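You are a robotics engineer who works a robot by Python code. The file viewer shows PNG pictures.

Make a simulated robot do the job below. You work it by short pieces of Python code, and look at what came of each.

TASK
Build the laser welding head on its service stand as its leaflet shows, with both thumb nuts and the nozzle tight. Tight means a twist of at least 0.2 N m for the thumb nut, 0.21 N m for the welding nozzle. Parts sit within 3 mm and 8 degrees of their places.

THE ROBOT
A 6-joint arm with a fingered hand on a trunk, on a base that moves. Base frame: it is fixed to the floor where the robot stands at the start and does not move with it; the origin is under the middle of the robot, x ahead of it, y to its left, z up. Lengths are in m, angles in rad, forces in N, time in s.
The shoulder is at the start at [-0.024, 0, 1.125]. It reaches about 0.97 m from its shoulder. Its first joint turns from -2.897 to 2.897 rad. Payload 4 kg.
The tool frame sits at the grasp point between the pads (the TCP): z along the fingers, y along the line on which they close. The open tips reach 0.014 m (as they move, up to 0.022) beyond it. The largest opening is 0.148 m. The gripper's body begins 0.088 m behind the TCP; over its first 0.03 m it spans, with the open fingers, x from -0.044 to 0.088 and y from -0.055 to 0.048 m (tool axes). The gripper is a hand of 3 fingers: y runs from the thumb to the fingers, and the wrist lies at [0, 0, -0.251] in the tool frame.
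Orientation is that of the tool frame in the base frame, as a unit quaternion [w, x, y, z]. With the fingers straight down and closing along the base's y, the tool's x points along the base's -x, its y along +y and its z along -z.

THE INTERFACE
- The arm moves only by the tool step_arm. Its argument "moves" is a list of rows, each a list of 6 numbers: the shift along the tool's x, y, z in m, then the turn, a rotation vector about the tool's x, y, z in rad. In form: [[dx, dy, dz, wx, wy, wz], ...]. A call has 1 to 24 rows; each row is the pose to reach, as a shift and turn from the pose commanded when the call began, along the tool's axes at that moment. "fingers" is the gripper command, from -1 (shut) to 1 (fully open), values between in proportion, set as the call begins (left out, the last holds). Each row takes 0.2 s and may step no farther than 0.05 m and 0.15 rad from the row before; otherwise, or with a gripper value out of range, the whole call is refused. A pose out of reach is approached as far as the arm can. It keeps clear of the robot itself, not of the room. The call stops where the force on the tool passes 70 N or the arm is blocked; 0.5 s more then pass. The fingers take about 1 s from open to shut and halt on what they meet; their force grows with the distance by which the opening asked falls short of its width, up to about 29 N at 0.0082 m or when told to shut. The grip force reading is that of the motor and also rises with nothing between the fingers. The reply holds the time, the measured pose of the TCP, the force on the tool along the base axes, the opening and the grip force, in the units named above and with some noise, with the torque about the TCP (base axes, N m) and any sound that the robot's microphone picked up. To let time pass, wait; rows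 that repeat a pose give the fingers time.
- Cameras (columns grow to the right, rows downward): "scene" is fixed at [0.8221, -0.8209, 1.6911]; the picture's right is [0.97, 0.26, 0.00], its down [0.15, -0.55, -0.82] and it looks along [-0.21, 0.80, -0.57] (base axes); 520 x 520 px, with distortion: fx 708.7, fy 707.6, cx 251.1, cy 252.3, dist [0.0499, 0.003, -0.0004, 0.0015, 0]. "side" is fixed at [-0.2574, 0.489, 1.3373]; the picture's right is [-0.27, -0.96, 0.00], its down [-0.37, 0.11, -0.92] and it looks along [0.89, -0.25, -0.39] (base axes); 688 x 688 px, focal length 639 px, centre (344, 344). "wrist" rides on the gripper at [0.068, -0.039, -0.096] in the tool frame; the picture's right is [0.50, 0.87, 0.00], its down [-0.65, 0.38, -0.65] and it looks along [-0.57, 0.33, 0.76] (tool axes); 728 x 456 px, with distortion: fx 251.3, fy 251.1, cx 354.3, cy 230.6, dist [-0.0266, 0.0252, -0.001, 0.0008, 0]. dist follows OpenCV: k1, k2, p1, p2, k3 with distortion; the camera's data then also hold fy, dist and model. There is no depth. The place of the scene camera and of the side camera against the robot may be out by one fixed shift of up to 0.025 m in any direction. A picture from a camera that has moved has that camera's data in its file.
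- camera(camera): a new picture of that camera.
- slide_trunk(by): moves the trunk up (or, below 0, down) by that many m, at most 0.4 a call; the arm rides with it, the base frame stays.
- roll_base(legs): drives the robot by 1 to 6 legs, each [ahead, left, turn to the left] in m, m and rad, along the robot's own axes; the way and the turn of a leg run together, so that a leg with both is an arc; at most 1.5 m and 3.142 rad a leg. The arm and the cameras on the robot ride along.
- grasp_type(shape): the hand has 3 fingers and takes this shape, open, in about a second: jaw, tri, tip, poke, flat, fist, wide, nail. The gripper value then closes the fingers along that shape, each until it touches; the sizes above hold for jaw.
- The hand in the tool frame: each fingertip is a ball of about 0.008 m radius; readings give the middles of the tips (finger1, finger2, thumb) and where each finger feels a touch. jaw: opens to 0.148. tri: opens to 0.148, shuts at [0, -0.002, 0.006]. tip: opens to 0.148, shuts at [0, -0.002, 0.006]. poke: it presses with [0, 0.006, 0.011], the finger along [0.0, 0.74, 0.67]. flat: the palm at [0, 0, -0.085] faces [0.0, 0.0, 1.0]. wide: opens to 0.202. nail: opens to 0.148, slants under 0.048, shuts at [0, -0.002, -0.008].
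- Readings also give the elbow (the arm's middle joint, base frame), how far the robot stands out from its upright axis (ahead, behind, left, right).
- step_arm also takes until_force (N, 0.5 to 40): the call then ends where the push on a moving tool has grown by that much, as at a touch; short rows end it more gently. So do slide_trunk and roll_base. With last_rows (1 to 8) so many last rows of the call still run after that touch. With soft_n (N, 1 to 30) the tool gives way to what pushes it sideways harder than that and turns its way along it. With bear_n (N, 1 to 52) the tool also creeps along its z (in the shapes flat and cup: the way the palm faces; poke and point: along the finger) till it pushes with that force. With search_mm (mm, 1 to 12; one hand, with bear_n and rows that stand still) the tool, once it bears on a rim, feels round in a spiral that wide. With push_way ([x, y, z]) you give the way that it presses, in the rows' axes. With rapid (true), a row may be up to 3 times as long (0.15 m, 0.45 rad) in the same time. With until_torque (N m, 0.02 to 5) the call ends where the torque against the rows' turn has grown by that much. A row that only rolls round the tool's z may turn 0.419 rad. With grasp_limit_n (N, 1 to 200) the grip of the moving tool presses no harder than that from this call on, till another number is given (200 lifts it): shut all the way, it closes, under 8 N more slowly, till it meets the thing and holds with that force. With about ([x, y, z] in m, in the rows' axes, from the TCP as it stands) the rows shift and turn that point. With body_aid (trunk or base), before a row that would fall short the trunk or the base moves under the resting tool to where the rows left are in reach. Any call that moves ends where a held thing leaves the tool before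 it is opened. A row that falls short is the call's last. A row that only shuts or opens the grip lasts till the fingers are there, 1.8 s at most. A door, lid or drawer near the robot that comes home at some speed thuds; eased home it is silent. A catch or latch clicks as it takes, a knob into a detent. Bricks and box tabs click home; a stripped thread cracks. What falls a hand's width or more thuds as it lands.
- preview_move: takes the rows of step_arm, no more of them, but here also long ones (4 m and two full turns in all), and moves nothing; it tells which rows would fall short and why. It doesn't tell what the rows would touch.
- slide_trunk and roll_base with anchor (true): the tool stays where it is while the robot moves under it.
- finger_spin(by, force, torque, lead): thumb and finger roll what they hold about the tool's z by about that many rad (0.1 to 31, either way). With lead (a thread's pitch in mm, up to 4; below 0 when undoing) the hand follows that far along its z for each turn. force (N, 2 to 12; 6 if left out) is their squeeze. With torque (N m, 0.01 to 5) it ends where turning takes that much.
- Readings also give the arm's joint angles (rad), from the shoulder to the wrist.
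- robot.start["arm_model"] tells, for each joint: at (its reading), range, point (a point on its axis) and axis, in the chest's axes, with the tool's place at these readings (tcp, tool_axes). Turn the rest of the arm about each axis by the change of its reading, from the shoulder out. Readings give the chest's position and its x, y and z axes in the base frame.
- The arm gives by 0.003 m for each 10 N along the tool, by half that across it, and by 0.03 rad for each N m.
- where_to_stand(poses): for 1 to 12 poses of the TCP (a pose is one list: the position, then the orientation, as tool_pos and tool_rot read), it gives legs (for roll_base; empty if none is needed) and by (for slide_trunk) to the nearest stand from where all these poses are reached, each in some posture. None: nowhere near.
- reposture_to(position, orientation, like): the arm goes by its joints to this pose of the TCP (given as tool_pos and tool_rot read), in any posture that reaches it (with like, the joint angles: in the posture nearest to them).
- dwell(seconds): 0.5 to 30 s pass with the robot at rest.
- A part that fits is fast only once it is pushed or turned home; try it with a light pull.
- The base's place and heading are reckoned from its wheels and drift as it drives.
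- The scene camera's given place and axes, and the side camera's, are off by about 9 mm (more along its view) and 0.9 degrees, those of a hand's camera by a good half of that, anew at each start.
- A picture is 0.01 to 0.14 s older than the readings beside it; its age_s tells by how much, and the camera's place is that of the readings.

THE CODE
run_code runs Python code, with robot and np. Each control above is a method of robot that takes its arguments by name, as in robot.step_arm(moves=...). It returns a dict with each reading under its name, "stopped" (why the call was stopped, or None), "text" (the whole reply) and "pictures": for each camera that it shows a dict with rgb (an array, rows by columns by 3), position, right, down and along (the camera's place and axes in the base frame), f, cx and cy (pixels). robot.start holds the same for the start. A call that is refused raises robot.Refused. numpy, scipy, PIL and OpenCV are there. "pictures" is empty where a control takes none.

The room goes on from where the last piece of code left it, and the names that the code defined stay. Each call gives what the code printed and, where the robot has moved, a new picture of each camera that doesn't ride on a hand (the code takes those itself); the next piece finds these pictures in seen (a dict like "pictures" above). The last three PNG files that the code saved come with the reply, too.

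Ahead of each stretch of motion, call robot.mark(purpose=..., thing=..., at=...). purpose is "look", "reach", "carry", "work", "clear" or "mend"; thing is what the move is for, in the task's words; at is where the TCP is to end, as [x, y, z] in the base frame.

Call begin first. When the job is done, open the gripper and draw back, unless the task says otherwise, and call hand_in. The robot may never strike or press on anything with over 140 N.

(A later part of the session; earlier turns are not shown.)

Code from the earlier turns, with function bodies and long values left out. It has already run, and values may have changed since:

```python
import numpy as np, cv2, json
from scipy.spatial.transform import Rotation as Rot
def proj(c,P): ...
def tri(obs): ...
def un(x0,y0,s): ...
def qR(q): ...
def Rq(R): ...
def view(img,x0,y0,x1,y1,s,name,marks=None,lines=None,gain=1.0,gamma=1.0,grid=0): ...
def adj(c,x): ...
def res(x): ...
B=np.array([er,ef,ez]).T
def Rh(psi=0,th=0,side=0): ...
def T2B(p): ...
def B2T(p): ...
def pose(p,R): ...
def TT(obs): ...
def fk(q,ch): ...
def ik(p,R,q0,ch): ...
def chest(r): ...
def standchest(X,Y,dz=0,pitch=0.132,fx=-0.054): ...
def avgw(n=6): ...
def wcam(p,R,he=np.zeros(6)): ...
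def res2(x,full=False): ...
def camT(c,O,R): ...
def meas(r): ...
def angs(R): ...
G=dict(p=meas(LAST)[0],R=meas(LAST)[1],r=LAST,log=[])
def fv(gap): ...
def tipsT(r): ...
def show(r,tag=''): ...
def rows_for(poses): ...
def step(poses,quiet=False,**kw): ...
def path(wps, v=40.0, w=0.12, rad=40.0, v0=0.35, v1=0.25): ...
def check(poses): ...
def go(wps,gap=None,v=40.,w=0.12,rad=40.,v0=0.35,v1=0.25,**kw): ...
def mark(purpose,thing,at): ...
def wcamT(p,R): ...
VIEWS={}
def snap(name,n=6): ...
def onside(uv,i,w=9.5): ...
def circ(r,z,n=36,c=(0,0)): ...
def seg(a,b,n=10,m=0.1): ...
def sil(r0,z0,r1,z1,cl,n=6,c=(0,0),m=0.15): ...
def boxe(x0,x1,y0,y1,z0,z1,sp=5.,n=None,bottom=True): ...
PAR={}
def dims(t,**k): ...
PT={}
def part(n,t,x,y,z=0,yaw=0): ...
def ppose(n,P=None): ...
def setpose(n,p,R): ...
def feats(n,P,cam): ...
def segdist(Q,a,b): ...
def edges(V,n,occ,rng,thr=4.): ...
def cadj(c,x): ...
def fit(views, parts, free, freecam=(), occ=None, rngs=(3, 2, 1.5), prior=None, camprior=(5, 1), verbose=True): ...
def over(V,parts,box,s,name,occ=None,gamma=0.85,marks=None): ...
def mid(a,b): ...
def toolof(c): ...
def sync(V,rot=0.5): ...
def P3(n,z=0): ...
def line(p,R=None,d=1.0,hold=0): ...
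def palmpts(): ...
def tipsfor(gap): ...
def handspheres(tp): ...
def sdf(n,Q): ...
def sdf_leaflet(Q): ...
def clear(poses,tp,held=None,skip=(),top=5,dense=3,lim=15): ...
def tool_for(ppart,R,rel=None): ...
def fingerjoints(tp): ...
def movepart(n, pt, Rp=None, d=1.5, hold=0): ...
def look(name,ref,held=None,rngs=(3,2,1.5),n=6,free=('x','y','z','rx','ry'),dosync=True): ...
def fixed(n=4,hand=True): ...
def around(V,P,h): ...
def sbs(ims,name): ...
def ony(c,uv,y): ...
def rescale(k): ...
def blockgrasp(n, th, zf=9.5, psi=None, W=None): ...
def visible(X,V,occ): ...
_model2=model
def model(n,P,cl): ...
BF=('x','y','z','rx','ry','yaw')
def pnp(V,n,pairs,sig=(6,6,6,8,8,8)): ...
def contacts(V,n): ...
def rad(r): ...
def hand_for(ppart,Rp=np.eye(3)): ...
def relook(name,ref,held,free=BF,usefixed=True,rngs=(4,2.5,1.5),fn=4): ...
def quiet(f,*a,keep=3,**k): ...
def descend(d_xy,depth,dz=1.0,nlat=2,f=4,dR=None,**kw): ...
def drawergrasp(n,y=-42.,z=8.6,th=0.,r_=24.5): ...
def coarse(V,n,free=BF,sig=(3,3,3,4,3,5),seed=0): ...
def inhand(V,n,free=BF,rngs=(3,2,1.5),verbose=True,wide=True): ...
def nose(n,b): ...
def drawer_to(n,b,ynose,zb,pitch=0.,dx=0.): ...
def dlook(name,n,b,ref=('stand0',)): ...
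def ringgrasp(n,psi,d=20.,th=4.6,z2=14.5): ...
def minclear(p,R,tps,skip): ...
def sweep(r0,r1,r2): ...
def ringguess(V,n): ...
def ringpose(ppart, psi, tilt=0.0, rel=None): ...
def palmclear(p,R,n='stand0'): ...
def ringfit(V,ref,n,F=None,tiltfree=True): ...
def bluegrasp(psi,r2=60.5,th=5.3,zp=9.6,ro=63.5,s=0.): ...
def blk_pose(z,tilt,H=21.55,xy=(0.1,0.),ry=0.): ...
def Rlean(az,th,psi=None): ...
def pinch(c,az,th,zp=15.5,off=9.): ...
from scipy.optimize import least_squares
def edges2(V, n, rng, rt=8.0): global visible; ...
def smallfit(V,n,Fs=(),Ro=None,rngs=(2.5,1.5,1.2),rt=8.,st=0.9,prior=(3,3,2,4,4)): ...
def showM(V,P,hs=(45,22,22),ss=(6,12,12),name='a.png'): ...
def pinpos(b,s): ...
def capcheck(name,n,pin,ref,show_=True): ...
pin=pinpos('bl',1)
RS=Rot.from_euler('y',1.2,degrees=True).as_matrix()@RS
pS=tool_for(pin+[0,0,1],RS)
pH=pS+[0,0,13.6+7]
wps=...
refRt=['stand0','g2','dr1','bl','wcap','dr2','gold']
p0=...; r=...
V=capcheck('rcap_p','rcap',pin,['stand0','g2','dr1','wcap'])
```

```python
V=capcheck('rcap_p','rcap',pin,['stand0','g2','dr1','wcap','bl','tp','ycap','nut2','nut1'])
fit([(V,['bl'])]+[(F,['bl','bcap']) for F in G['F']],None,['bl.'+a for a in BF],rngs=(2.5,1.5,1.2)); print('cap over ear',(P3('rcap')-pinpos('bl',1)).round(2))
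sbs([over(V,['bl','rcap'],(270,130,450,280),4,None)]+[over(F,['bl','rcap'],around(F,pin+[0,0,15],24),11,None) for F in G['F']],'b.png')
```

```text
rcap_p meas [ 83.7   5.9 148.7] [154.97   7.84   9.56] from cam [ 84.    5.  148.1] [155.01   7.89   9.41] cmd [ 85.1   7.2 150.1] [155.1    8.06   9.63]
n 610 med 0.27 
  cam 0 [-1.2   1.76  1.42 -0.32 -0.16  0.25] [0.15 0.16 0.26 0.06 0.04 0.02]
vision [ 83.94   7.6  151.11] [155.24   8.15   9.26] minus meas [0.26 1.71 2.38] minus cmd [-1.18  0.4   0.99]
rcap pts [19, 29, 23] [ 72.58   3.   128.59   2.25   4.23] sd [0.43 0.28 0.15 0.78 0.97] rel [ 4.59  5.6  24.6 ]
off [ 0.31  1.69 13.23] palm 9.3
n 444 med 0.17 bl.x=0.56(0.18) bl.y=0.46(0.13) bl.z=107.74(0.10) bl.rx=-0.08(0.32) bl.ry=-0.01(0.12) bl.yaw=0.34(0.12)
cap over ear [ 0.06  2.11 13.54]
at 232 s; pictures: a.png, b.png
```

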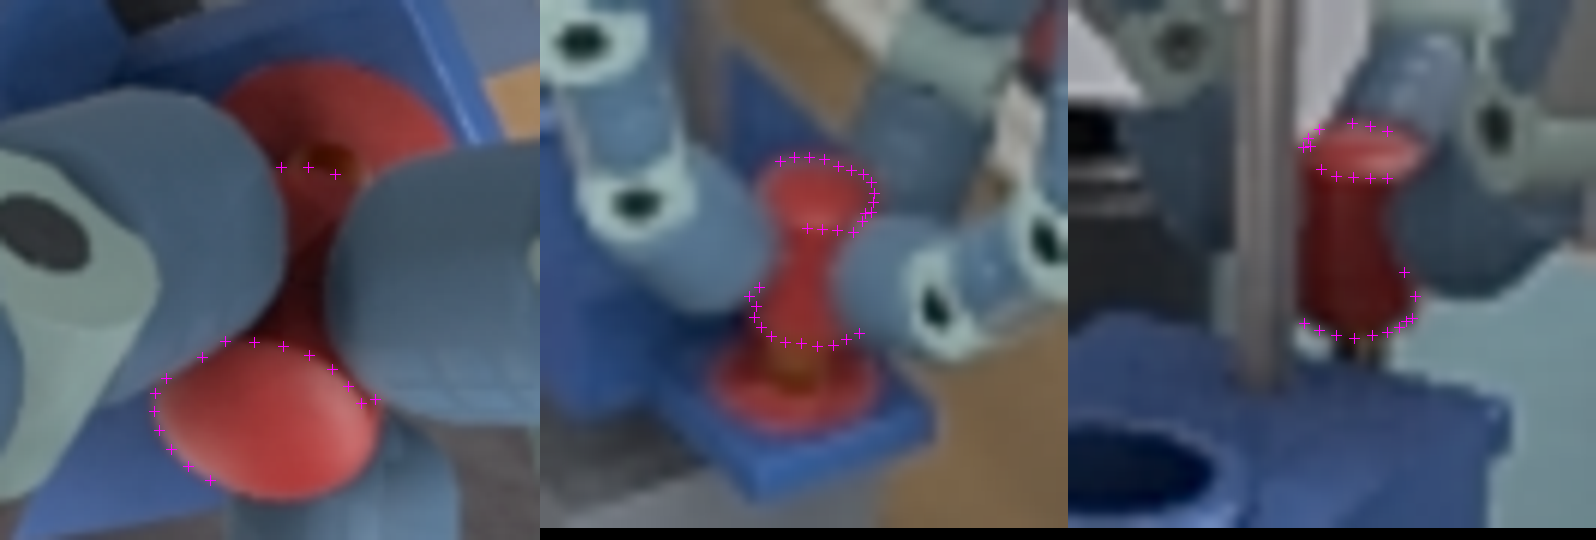

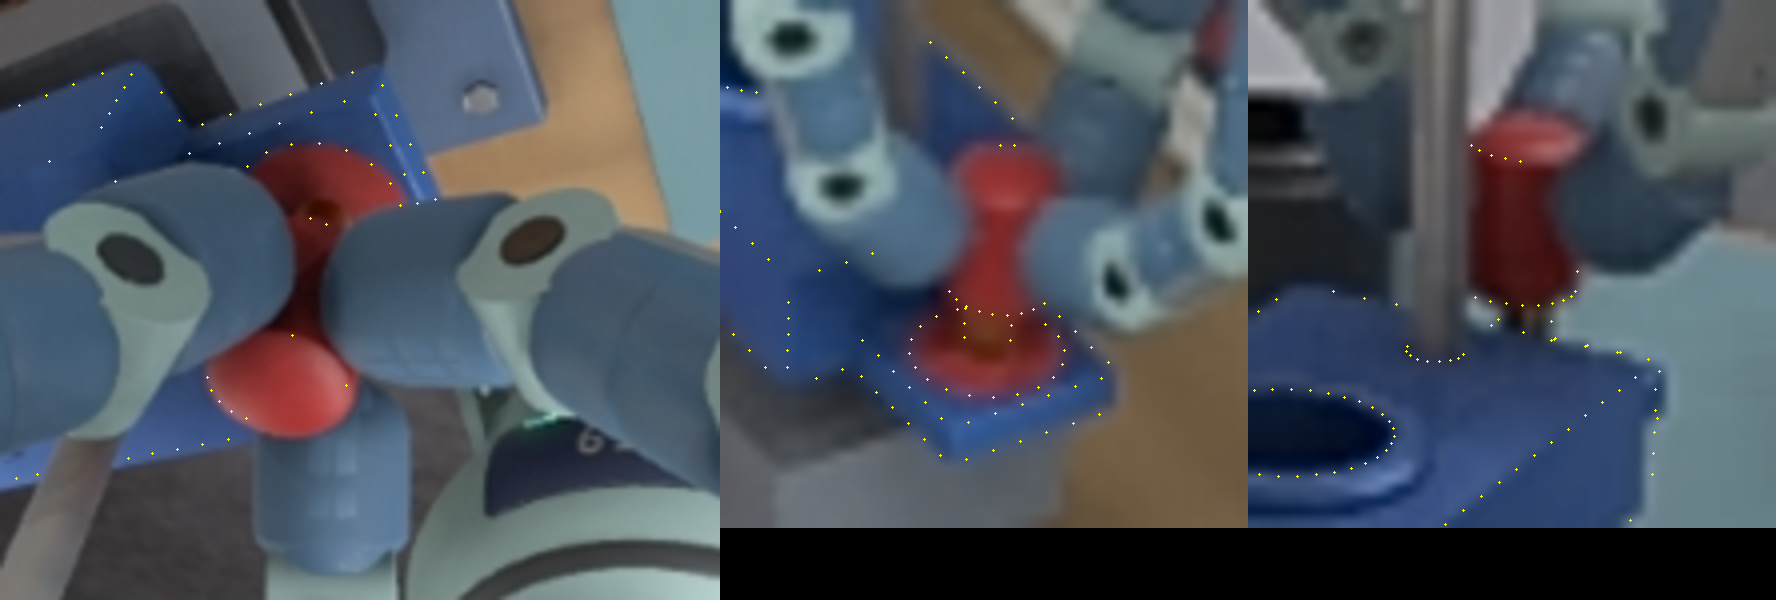

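```python
def model(n,P,cl):
    if n=='pin':
        E=[circ(P['pin.dr'],1.0,40),circ(P['pin.dr'],0.1,40)][:1]+sil(P['pin.pr'],2,P['pin.pr'],12,cl,8)
        return np.vstack([e[0] for e in E]),np.vstack([e[1] for e in E]),[]
    return _model2('cu' if n=='cu0' else n,P,cl)
PT['pin']='pin'; PAR.update({'pin.dr':12.4,'pin.pr':3.7}); setpose('pin',pinpos('bl',1),np.eye(3))
def pinfit(V,Fs,free=('x','y','z'),verbose=True):
    ks=['pin.'+a for a in free]; x0=np.array([PAR[k] for k in ks]); x=x0.copy()
    for rng in (2,1.5,1.2):
        M=[(W,)+edges2(W,'pin',rng,9.) for W in [V]+list(Fs)]
        def rs(x):
            P=dict(PAR); P.update(zip(ks,x))
            return np.concatenate([((proj(W['cam'],feats('pin',P,W['cam'])[0][i])-q)*nr).sum(1)*w/0.4 for W,i,q,nr,w in M if len(i)]+[(x-x0)/1.5])
        s=least_squares(rs,x,loss='cauchy'); x=s.x; PAR.update(zip(ks,x))
    if verbose: print('pin',[len(m[1]) for m in M],x.round(2),np.sqrt(np.diag(np.linalg.inv(s.jac.T@s.jac))).round(2))
    return M
M=pinfit(V,G['F'],('x','y','z','dr','pr')); print(P3('rcap')-P3('pin'))
showM(dict(M=M),P3('pin')+[0,0,10],name='b.png')
sv=ppose('rcap')
for nm in ('rcap_hov','rcap_h2'):
    W=VIEWS[nm]; W2=W['M']; 
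    setpose('rcap',*({'rcap_hov':(np.array([73.86,3.37,136.61]),np.eye(3)),'rcap_h2':(np.array([72.37,1.17,131.76]),np.eye(3))}[nm]))
    M=pinfit(W,[m[0] for m in W2[1:]]); print(nm,P3('rcap')-P3('pin'))
showM(dict(M=M),P3('pin')+[0,0,10],name='a.png')
setpose('rcap',*sv)
```

```text
pin [15, 45, 11] [ 73.46   0.85 114.96  12.57   3.97] [0.19 0.14 0.24 0.16 0.37]
[-0.8829  2.1545 13.6278]
pin [28, 51, 14] [ 72.79   1.2  115.07] [0.12 0.11 0.19]
rcap_hov [ 1.0713  2.1703 21.5375]
pin [25, 51, 14] [ 72.82   1.19 115.12] [0.11 0.11 0.2 ]
rcap_h2 [-0.4525 -0.0173 16.6373]
at 232 s; pictures: b.png, a.png
```

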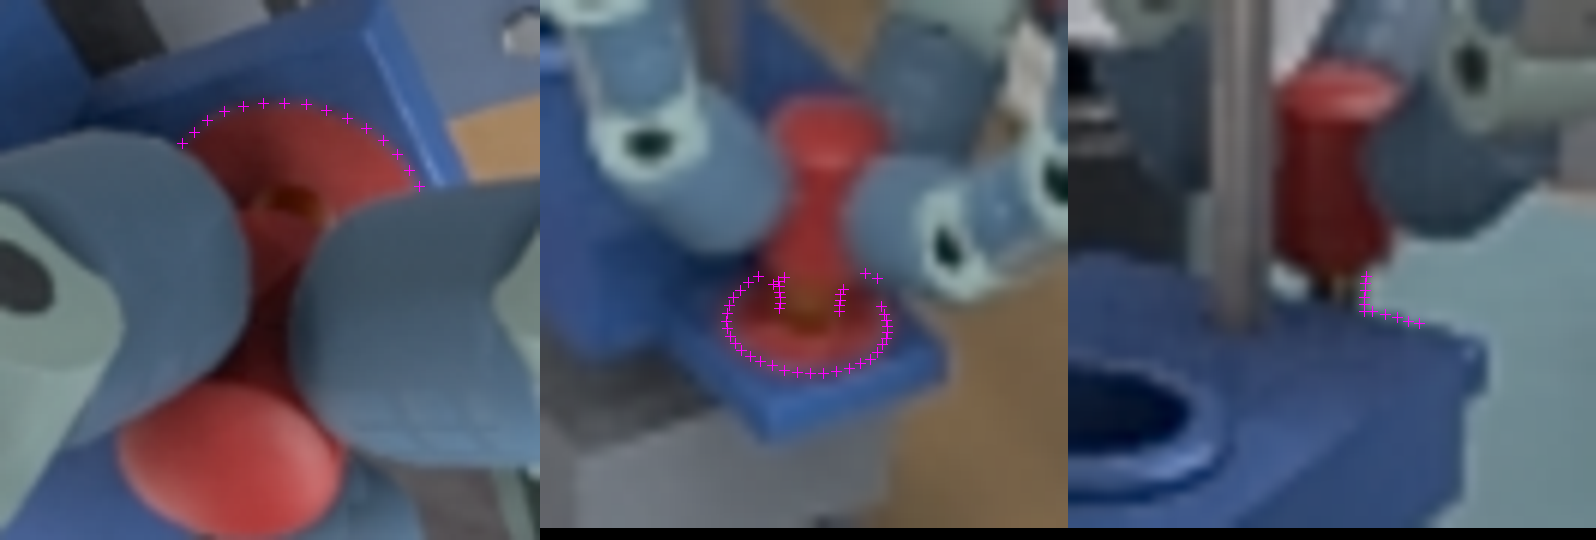

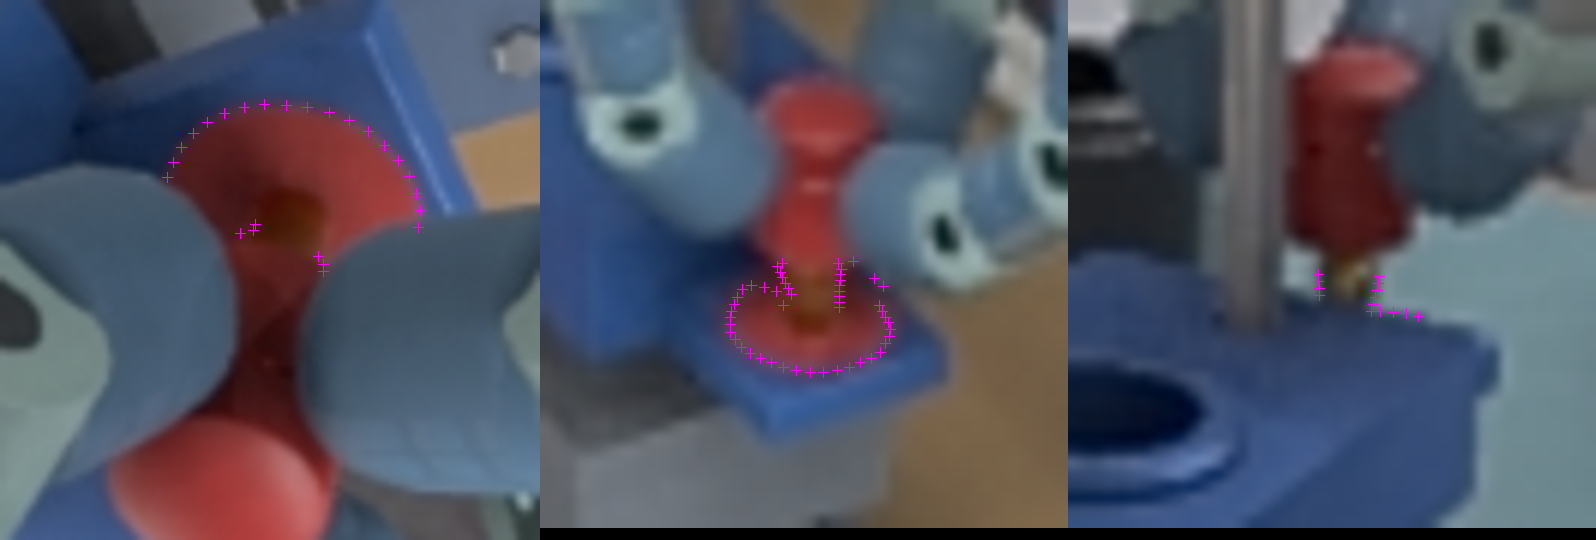

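```python
p0=G['p'].copy(); mark('mend','red cap',p0+[-2.2,-1.7,0])
r=step([(p0+[-1.1,-0.9,0.2],G['R']),(p0+[-2.2,-1.7,0],G['R']),(p0+[-2.2,-1.7,-0.6],G['R'])])
refP=['stand0','g2','dr1','wcap','bl','tp','ycap','nut2','nut1']
V=capcheck('rcap_p2','rcap',pin,refP); M=pinfit(V,G['F']); print(P3('rcap')-P3('pin')); contacts(V,'rcap')
```

```text
t 233.3 p [ 79.4   2.5 146.7] ang [154.97   7.84   9.56] cmd [ 81.7   5.9 150.5] F [0.1 0.4 1. ] M [0.   0.   0.02] gap 18.4 ff 6.4 stop None {'touch': [None, [-0.0126, 0.0049, 0.0064], [-0.0025, -0.0097, 0.0057]], "joints allow a turn about the tool's z of": [0.698, -5.061]}
rcap_p2 meas [ 79.4   2.5 146.7] [154.97   7.84   9.56] from cam [ 81.7   2.9 147.2] [155.     7.7    9.38] cmd [ 81.7   5.9 150.5] [155.13   8.04   9.4 ]
n 607 med 0.24 
  cam 0 [-1.17  1.04  2.41 -0.33 -0.09  0.26] [0.13 0.16 0.23 0.05 0.03 0.02]
vision [ 80.54   4.99 151.81] [155.25   8.12   9.22] minus meas [1.13 2.47 5.09] minus cmd [-1.2  -0.92  1.31]
rcap pts [19, 29, 26] [ 68.71   0.15 129.1    2.26   4.85] sd [0.36 0.34 0.15 0.94 0.83] rel [ 4.89  5.98 24.88]
off [-3.55 -1.16 13.75] palm 5.1
pin [23, 46, 9] [ 73.3    0.77 115.09] [0.14 0.12 0.19]
[-4.5903 -0.6182 14.014 ]
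tips in part [[-16.4, -11.2, 19.9], [-4.0, 11.0, 20.0], [4.2, -15.9, 18.3]] touch [None, [-3.4, 5.2, 19.1], [2.0, -11.7, 18.0]]
at 233 s; pictures: scene, side, a.png
```

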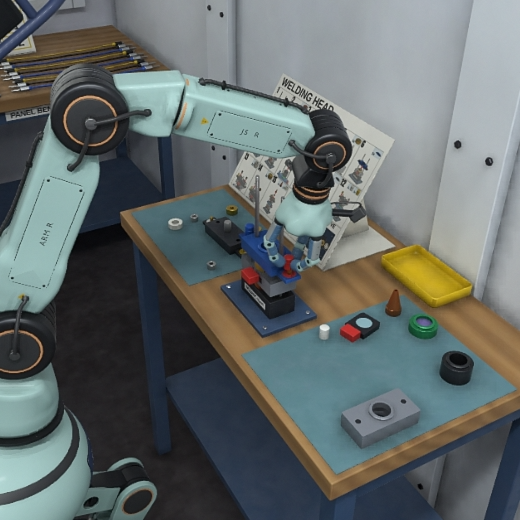

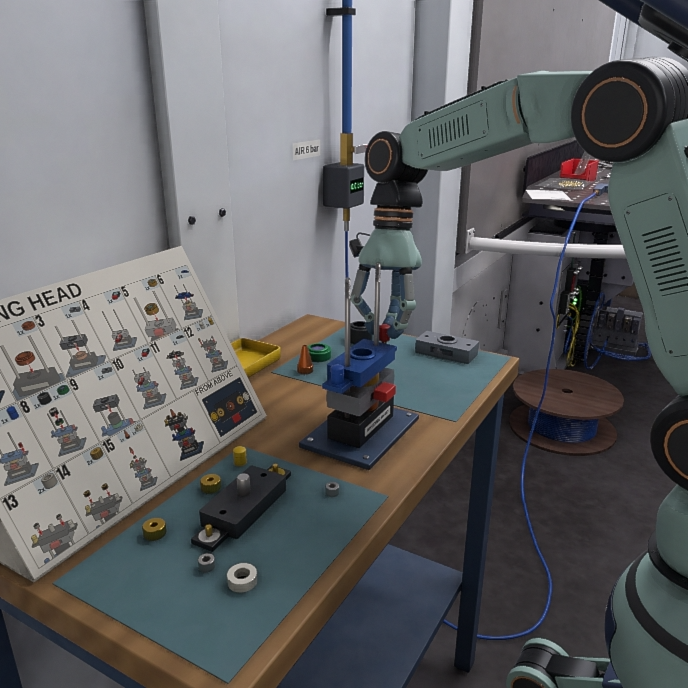

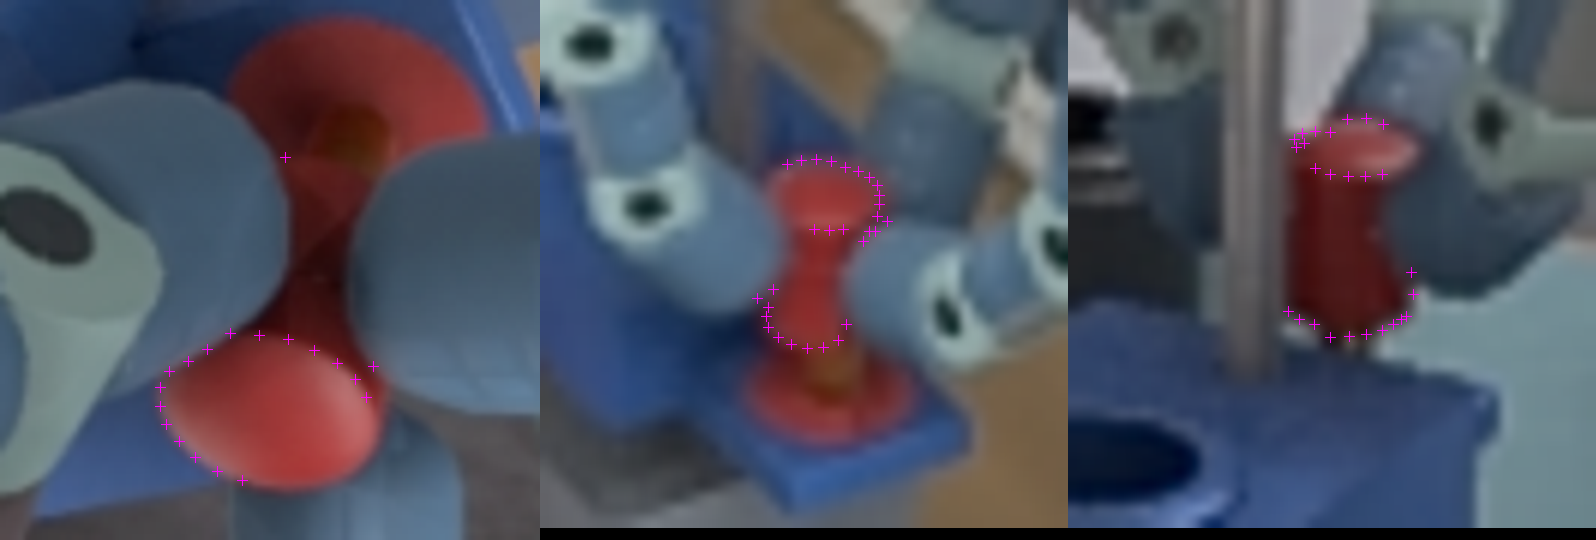

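```python
sbs([view(VIEWS[k]['img'],315,160,385,245,6,None,gamma=0.75,grid=10) for k in ('rcap_l','rcap_h2','rcap_p','rcap_p2')],'a.png')
sbs([view(F['img'],*around(F,pin+[0,0,20],18),20,None,gamma=0.75) for F in G['F']],'b.png')
for k in ('rcap_l','rcap_h2','rcap_p','rcap_p2'): print(k,VIEWS[k]['tips'].round(1).tolist())
V=look('rcap_p2',refRt); sv=ppose('rcap'); smallfit(V,'rcap',G['F'],prior=(3,3,3,10,10)); contacts(V,'rcap')
M=pinfit(V,G['F']); print(P3('rcap')-P3('pin'))
```

```text
rcap_l [[7.6, 4.3, 2.5], [-17.9, 8.4, 6.3], [0.2, -14.9, 5.1]]
rcap_h2 [[7.8, 5.1, 1.7], [-16.0, 10.1, 6.6], [-0.6, -14.0, 5.1]]
rcap_p [[6.6, 4.3, 2.7], [-16.9, 8.9, 6.2], [-0.6, -14.0, 5.1]]
rcap_p2 [[8.0, 5.2, 2.4], [-16.9, 8.9, 6.2], [-0.6, -14.0, 5.1]]
rcap_p2 meas [ 79.4   2.5 146.7] [154.97   7.84   9.56] from cam [ 81.7   2.9 147.2] [155.     7.7    9.38] cmd [ 80.5   5.  151.8] [155.14   7.99   9.33]
n 293 med 0.23 
  cam 0 [-2.09  0.2  -0.1  -0.07 -0.41  0.27] [0.29 0.23 0.22 0.07 0.07 0.07]
vision [ 79.35   3.95 149.52] [155.29   7.73   9.01] minus meas [-0.06  1.43  2.79] minus cmd [-1.18 -1.04 -2.3 ]
rcap pts [24, 27, 25] [ 70.11   0.19 128.99   1.4    2.52] sd [0.4  0.35 0.14 1.   0.99] rel [ 3.47  4.42 22.11]
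tips in part [[-15.3, -9.4, 17.0], [-2.9, 12.8, 17.4], [5.4, -14.0, 16.2]] touch [None, [-2.2, 7.1, 16.6], [3.2, -9.8, 15.8]]
pin [26, 45, 11] [ 73.2    0.95 114.95] [0.12 0.11 0.18]
[-3.0912 -0.7624 14.0454]
at 233 s; pictures: a.png, b.png
```

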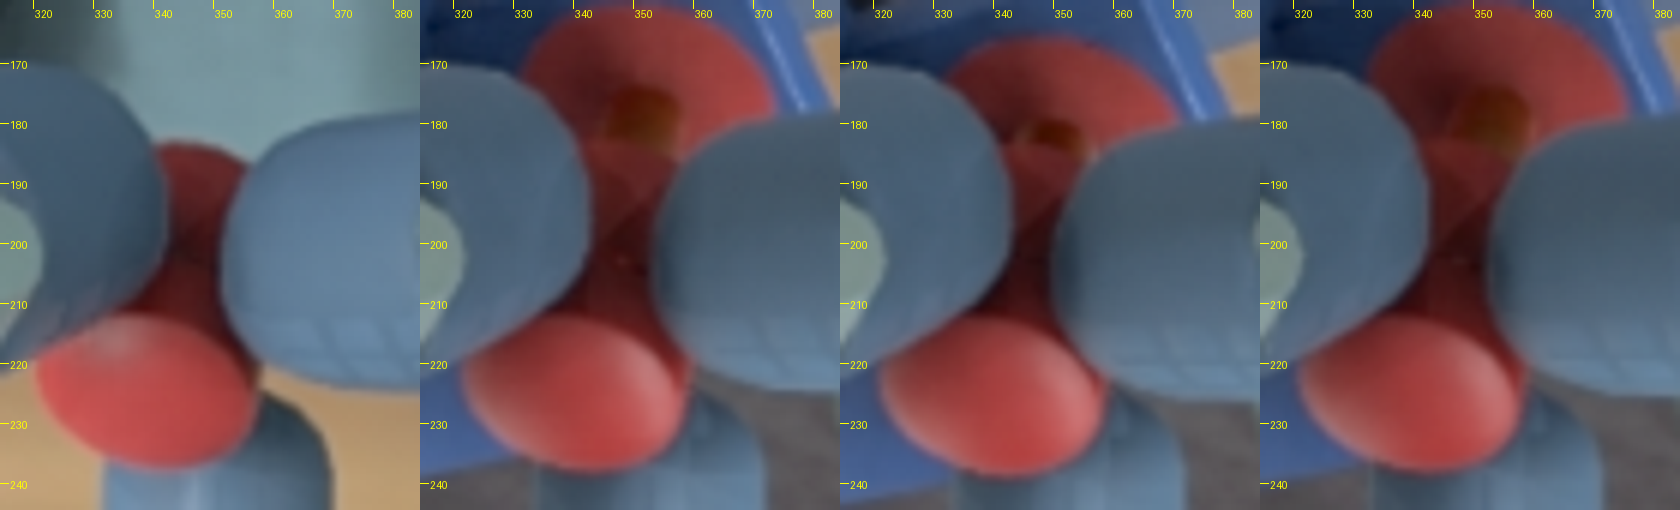

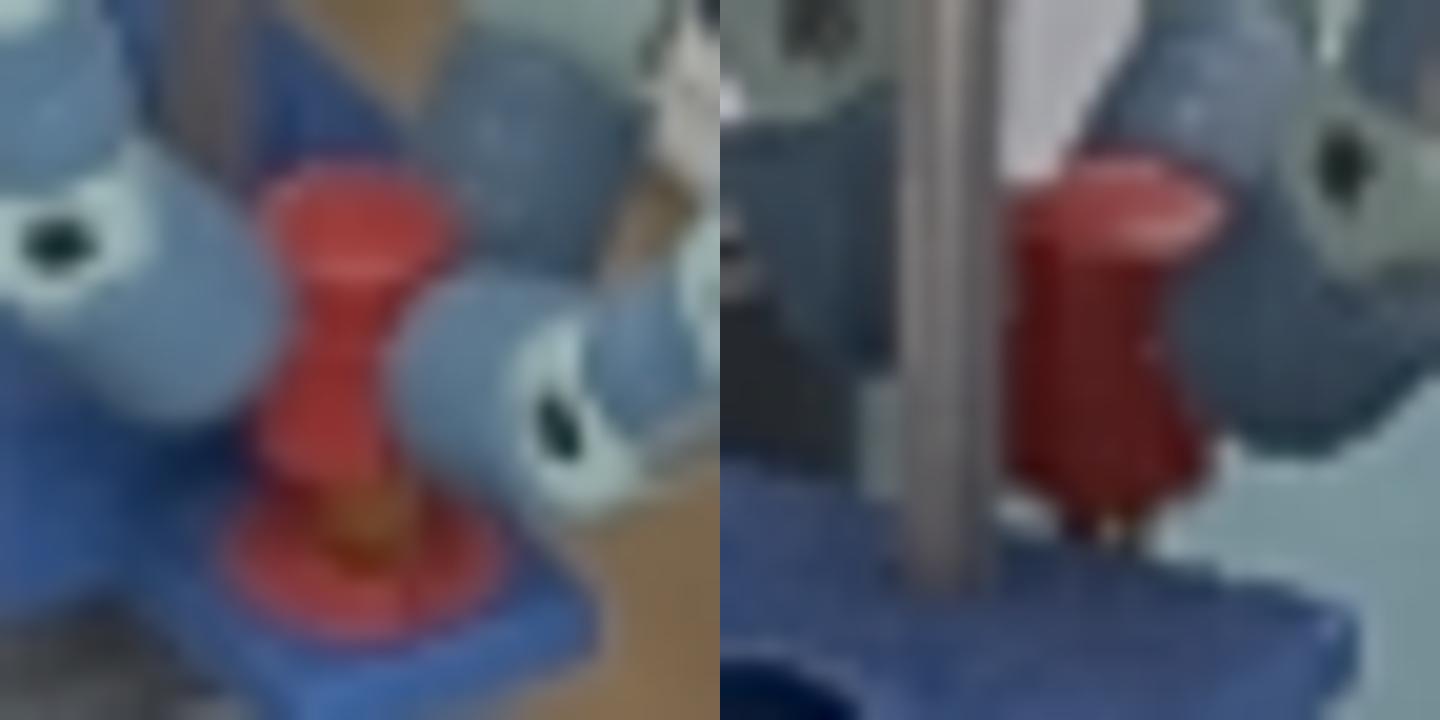

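```python
relr=(B@np.array([2.9,4.4,21.9]),G['rel'][1]); G['rel']=relr
p0=G['p'].copy()
r=step([(p0+np.array([2.3,0.8,-1.2])*a,G['R']) for a in (0.25,0.5,0.75,1,1)])
V=capcheck('rcap_p3','rcap',pin,refRt); M=pinfit(V,G['F']); print(P3('rcap')-P3('pin'))
```

```text
t 234.7 p [ 82.3   4.3 145.1] ang [154.97   7.83   9.3 ] cmd [ 81.7   4.7 148.3] F [ 0.6  0.4 -0.5] M [-0.02  0.04  0.01] gap 18.6 ff 6.7 stop None {'touch': [[0.0008, 0.0009, 0.0028], [-0.0127, 0.0051, 0.0065], [-0.003, -0.0102, 0.0052]], "joints allow a turn about the tool's z of": [0.698, -5.061]}
rcap_p3 meas [ 82.3   4.3 145.1] [154.97   7.83   9.3 ] from cam [ 82.2   4.5 145.9] [154.97   7.85   9.36] cmd [ 81.7   4.7 148.3] [155.16   7.79   9.22]
n 296 med 0.19 
  cam 0 [-1.15  0.83  0.21 -0.09 -0.28  0.2 ] [0.28 0.21 0.21 0.07 0.07 0.07]
vision [ 81.35   5.17 147.29] [155.21   7.78   9.  ] minus meas [-0.93  0.84  2.16] minus cmd [-0.3   0.42 -1.03]
rcap pts [20, 33, 28] [ 72.8    1.63 127.21   2.21   0.93] sd [0.31 0.27 0.12 0.76 0.86] rel [ 3.02  3.98 21.54]
off [ 0.54  0.32 11.85] palm 5.5
pin [17, 38, 9] [ 73.37   1.1  115.07] [0.15 0.13 0.2 ]
[-0.568   0.5372 12.1358]
at 235 s; pictures: scene, side, a.png
```

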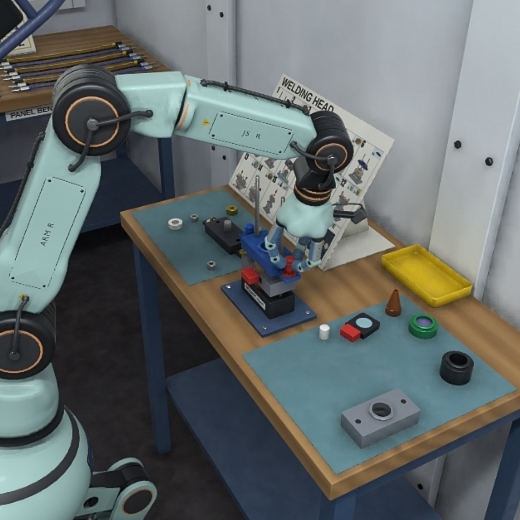

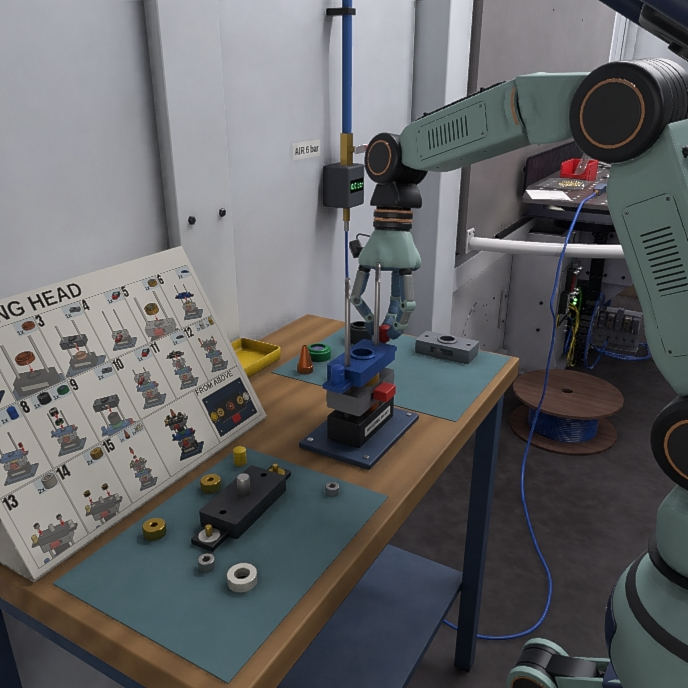

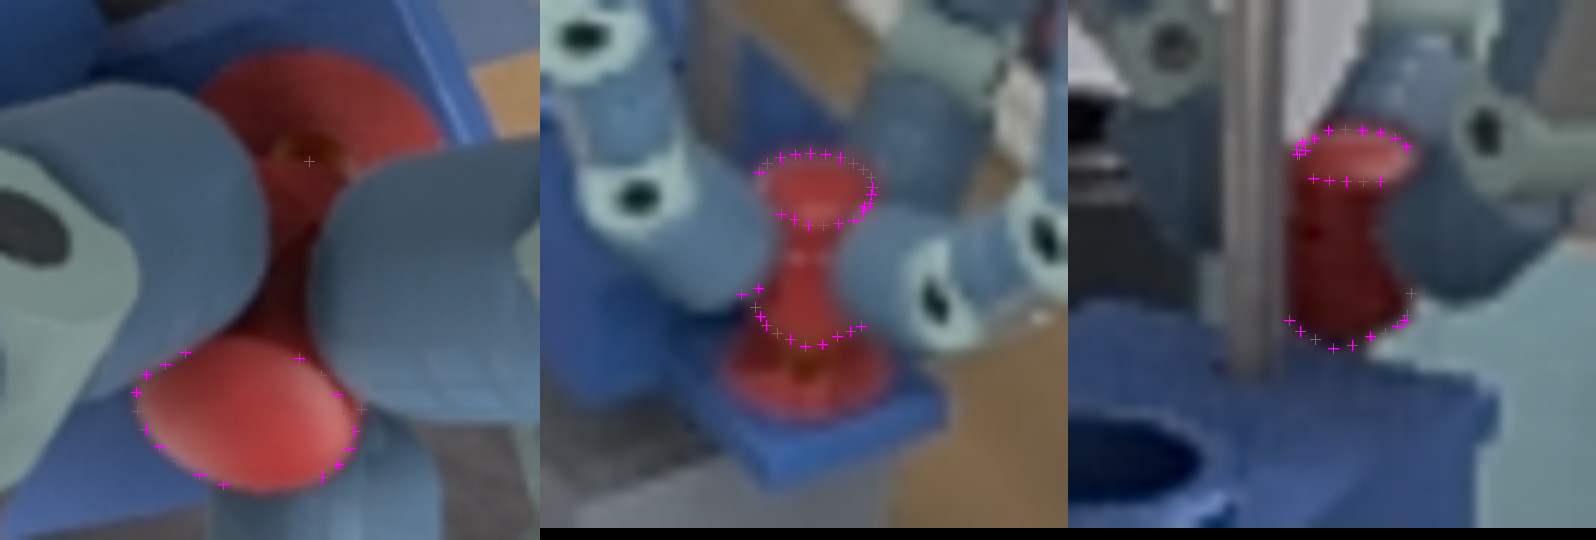

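```python
mark('carry','red cap',G['p']-[0,0,11])
r=descend((0,-0.3),11.5,dz=1.3,nlat=1,f=3.5)
if not r['stopped']:
    mark('work','red cap',G['p']-[0,0,4]); p0=G['p'].copy()
    r=step([(p0-[0,0,z],G['R']) for z in (0.4,0.8,1.3)],fingers=-1,grasp_limit_n=14); print(rad(r))
    r=descend((0,0),7.5,dz=0.9,nlat=1,f=10); print(rad(r))
pc=G['p'].copy()
V=capcheck('rcap_p4','rcap',pin,['stand0','g2','dr1','wcap']); contacts(V,'rcap'); G['p']=pc
```

```text
t 237.2 p [ 81.9   3.6 135.4] ang [154.97   7.74   9.51] cmd [ 81.4   4.9 135.8] F [0.3 0.1 3.1] M [-0.04  0.01  0.02] gap 18.2 ff 7.9 stop None {'touch': [None, [-0.0129, 0.005, 0.0057], [-0.0029, -0.0109, 0.0067]], "joints allow a turn about the tool's z of": [0.698, -5.061]}
 t 238.1 p [ 82.2   4.1 134. ] ang [154.97   7.84   9.56] cmd [ 81.4   4.9 134.5] F [-0.6 -0.1  3.9] M [-0.06  0.05  0.02] gap 16.9 ff 13.6 stop None {'touch': [[-0.0005, 0.0014, 0.0014], [-0.013, 0.0048, 0.0061], [-0.0024, -0.0088, 0.005]], "joints allow a turn about the tool's z of": [0.698, -5.061]}
[[5.4, 0.7, 1.4], [19.1, 0.7, 6.2], [13.9, 0.1, 5.3]]
 t 240.3 p [ 82.5   3.3 130.6] ang [154.97   7.79   9.66] cmd [ 81.4   4.9 127. ] F [ 1.3 -2.1 12.7] M [-0.02  0.13  0.  ] gap 16.7 ff 14.2 stop None {'touch': [[-0.0001, 0.0012, 0.0022], [-0.0134, 0.0052, 0.0054], [-0.0033, -0.0092, 0.0054]], "joints allow a turn about the tool's z of": [0.698, -5.061], 'heard': 'snap'}
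[[5.4, 0.7, 1.4], [18.7, -0.2, 5.0], [13.9, 0.1, 5.3]]
rcap_p4 meas [ 82.5   3.3 130.6] [154.97   7.79   9.66] from cam [ 83.9   2.8 130.9] [155.05   7.77   9.49] cmd [ 81.4   4.9 127. ] [155.12   7.8    9.15]
n 225 med 0.23 
  cam 0 [-0.43  0.52  4.32 -0.1  -0.23  0.34] [0.58 0.51 0.43 0.13 0.14 0.09]
vision [ 82.37   4.23 132.76] [155.37   7.78   9.18] minus meas [-0.14  0.97  2.13] minus cmd [ 1.02 -0.63  5.77]
rcap pts [14, 16, 21] [ 73.73   0.65 113.41   2.22   1.83] sd [0.49 0.46 0.2  1.03 1.12] rel [ 3.15  4.14 20.85]
off [ 1.46 -0.66 -1.94] palm 6.4
tips in part [[-11.3, -7.7, 17.2], [-3.6, 12.5, 17.4], [5.3, -14.4, 14.5]] touch [[-7.0, -5.4, 17.3], [-1.8, 7.8, 16.6], [3.6, -8.8, 15.0]]
at 240 s; pictures: scene, side, a.png
```

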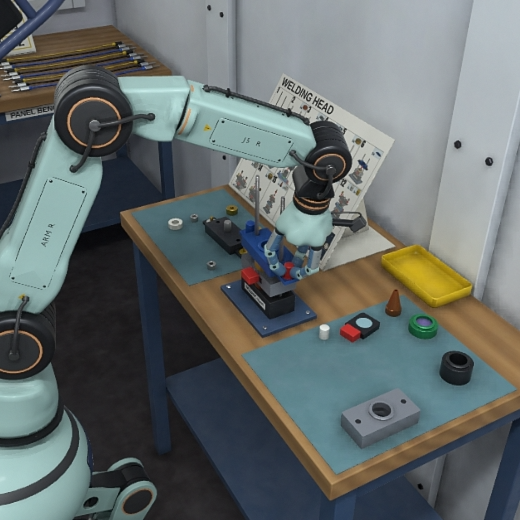

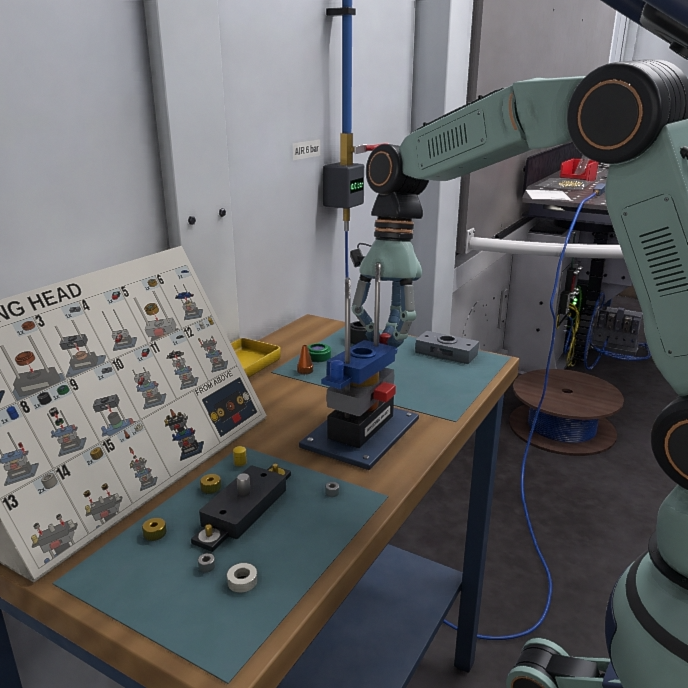

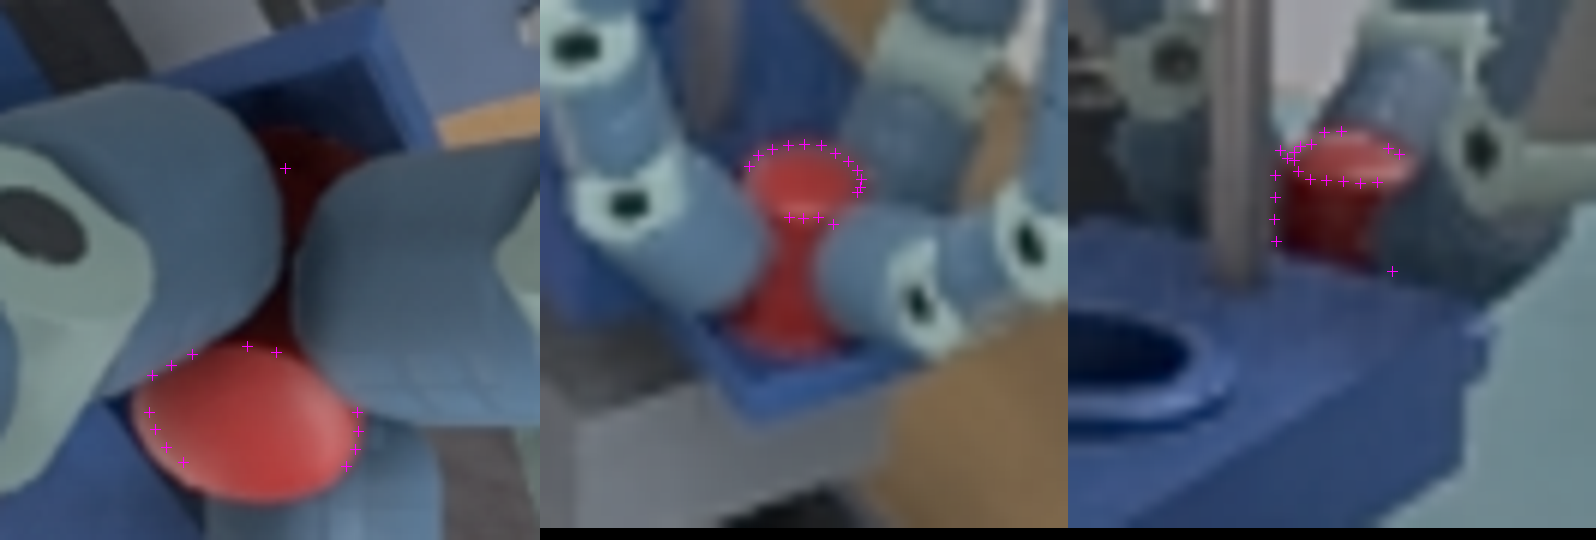

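```python
p0=G['p'].copy()
r=step([(p0+[0,0,z],G['R']) for z in (3,6.5,9.5,11.5,13,13,13)])
pc=G['p'].copy()
V=capcheck('rcap_pull','rcap',pin,['stand0','g2','dr1','wcap'])
fit([(F,['bl']) for F in G['F']],None,['bl.'+a for a in BF],rngs=(2.5,1.5,1.2)); print('cap over ear',(P3('rcap')-pinpos('bl',1)).round(2))
for psi in range(-120,50,15):
    p,R=ringgrasp('green',psi,20,4.5,14.6)
    print(psi,minclear(p,R,sweep(54.6,25,51),('green','rcap')),check([(p,R)])['err'])
for k in VIEWS:
    if 'gold' in k or 'au' in k: print(k,VIEWS[k]['tips'].round(1).tolist())
```

```text
t 242.0 p [ 80.7   3.  138.3] ang [154.97   7.74   9.51] cmd [ 81.4   4.9 140. ] F [-0.6  0.8 -1.3] M [ 0.05 -0.01  0.02] gap 15.3 ff 9.7 stop None {'mean force': [-0.24, 0.18, -1.34], 'touch': [[0.0001, 0.0025, 0.0044], [-0.0129, 0.005, 0.0066], [-0.0041, -0.0103, 0.0063]], "joints allow a turn about the tool's z of": [0.698, -5.061]}
rcap_pull meas [ 80.7   3.  138.3] [154.97   7.74   9.51] from cam [ 83.    3.1 138.8] [154.99   7.82   9.28] cmd [ 81.4   4.9 140. ] [155.21   7.79   9.31]
n 249 med 0.22 
  cam 0 [-0.43  1.2   2.43 -0.23 -0.2   0.28] [0.44 0.42 0.43 0.1  0.11 0.08]
vision [ 81.75   4.79 141.95] [155.3    7.9    9.09] minus meas [1.   1.76 3.63] minus cmd [ 0.39 -0.07  1.96]
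rcap pts [17, 21, 21] [ 71.8    0.19 119.96   3.15   1.26] sd [0.36 0.4  0.16 1.03 0.92] rel [ 3.49  5.2  23.76]
off [-0.47 -1.13  4.61] palm 5.9
n 300 med 0.13 bl.x=0.18(0.30) bl.y=0.46(0.22) bl.z=108.60(0.16) bl.rx=-0.39(0.33) bl.ry=-1.61(0.17) bl.yaw=-0.09(0.22)
cap over ear [-0.1  -0.21  2.05]
-120 (np.float64(-16.0), 'd2-noz') 0.0005
-105 (np.float64(-2.8), 'd2-noz') 0.0
-90 (np.float64(7.0), 'd2-dr2') 0.0
-75 (np.float64(1.1), 'd2-dr2') 0.0
-60 (np.float64(5.7), 'd0-noz') 0.0
-45 (np.float64(-7.6), 't0-noz') 0.0
-30 (np.float64(-16.0), 'd0-noz') 0.0
-15 (np.float64(-2.0), 't0-noz') 0.0
0 (np.float64(7.2), 'd0-dr2') 0.0
15 (np.float64(1.0), 'd0-dr2') 0.0
30 (np.float64(11.0), 'f2-black') 0.0
45 (np.float64(16.3), 'f2-black') 0.0
at 242 s; pictures: scene, side, a.png
```

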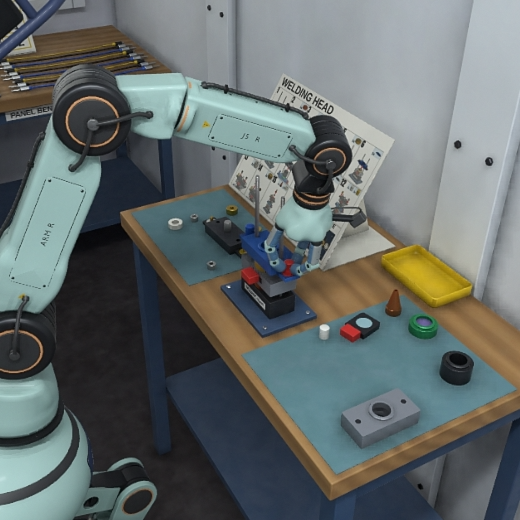

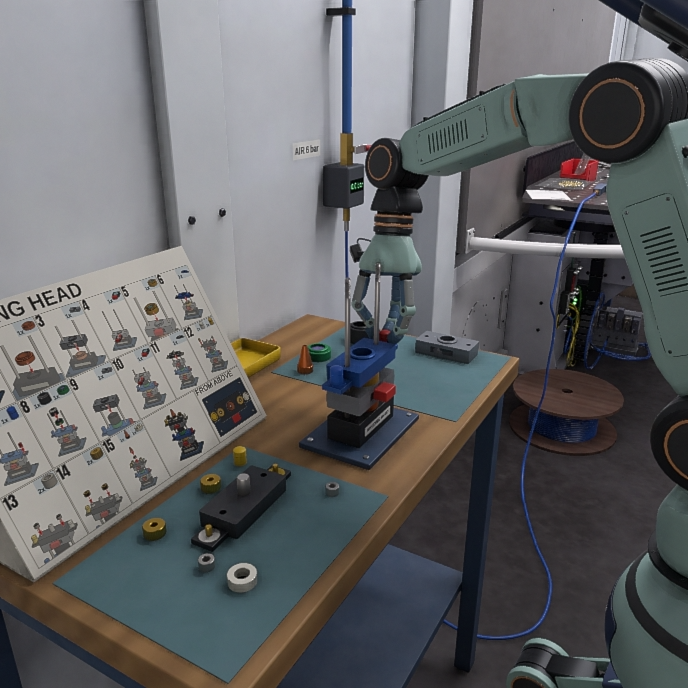

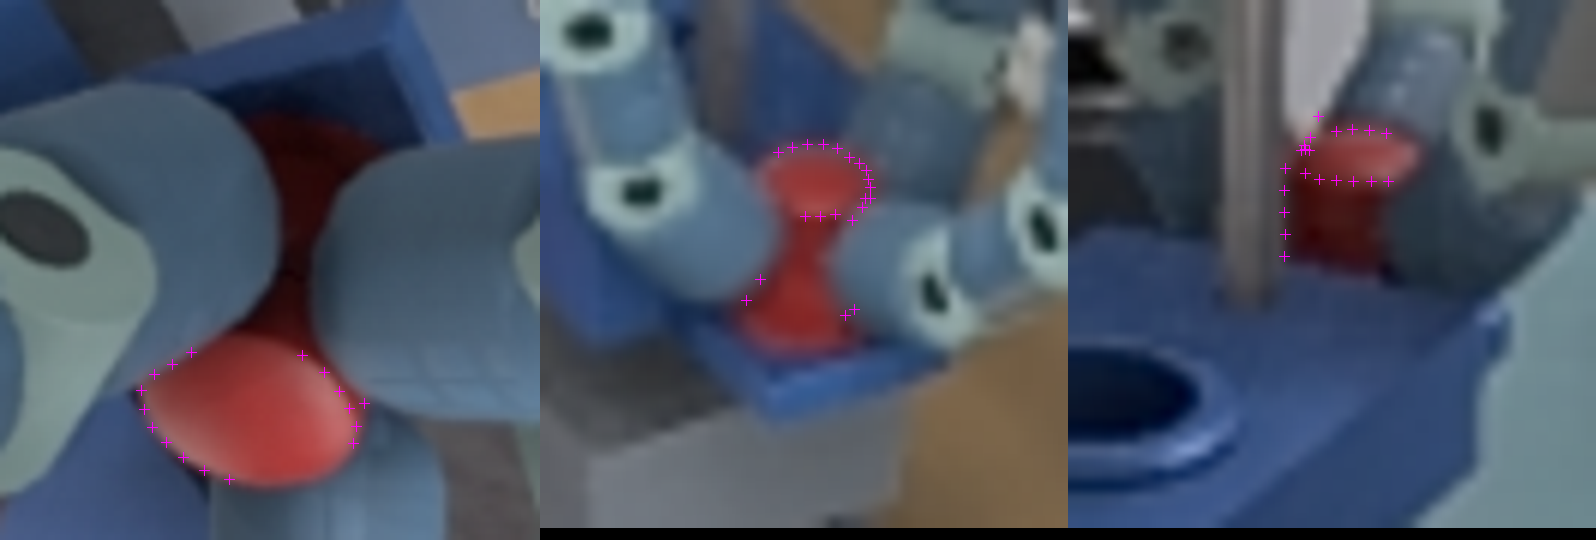

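```python
PAR.update({'bl.z':107.95,'bl.rx':0,'bl.ry':0}); setpose('rcap',pinpos('bl',1)+[0,0,1.2],np.eye(3)); PT.pop('pin')
G['p']=np.array([81.6,4.8,140.7]); p0,R0=G['p'].copy(),G['R'].copy()
pg,Rg=ringgrasp('green',0,20,4.5,14.6)
mark('clear','red cap',p0+[25,3,28])
r=step([(p0+[0,0,-3],R0)],quiet=True)
r=step([(p0+[0,0,-2.8],R0),(p0+[0.5,0,3],R0),(p0+[2,0,13],R0),(p0+[8,1,24],R0),(p0+[25,3,30],R0)],fingers=fv(32),grasp_limit_n=200); G.pop('rel',None)
wps=[((165,30,172),Rh(-175,6,6)),((215,100,150),Rh(-95,4.5)),(pg+[0,-10,85],Rh(-15,4.5)),(pg+[0,0,55],Rg),(pg+[0,0,26],Rg)]
ps=path(wps,w=0.13); print(check(ps)); c=clear(ps,94,top=6,lim=30); print(c)
```

```text
t 244.7 p [107.4   6.4 167.7] ang [154.97   7.78   9.4 ] cmd [106.6   7.8 170.7] F [-0.8  0.9 -0.6] M [0.03 0.04 0.02] gap 32.1 ff 0.1 stop None {"joints allow a turn about the tool's z of": [0.873, -5.061]}
{'n': 31, 'err': np.float64(0.0), 'margin': array([2.52, 1.36, 0.8 , 2.62, 0.48, 0.86]), 'q6': np.float64(1.27), 'dq': np.float64(0.13), 'end': array([ 0.29,  0.7 ,  0.89,  0.09,  1.27, -1.38])}
t1-green 17.7@30; t0-noz 20.9@30; t0-dr2 21.3@30; d0-noz 22.1@30; d1-green 24.7@30; f0-noz 25.8@30
at 245 s; pictures: scene, side
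```

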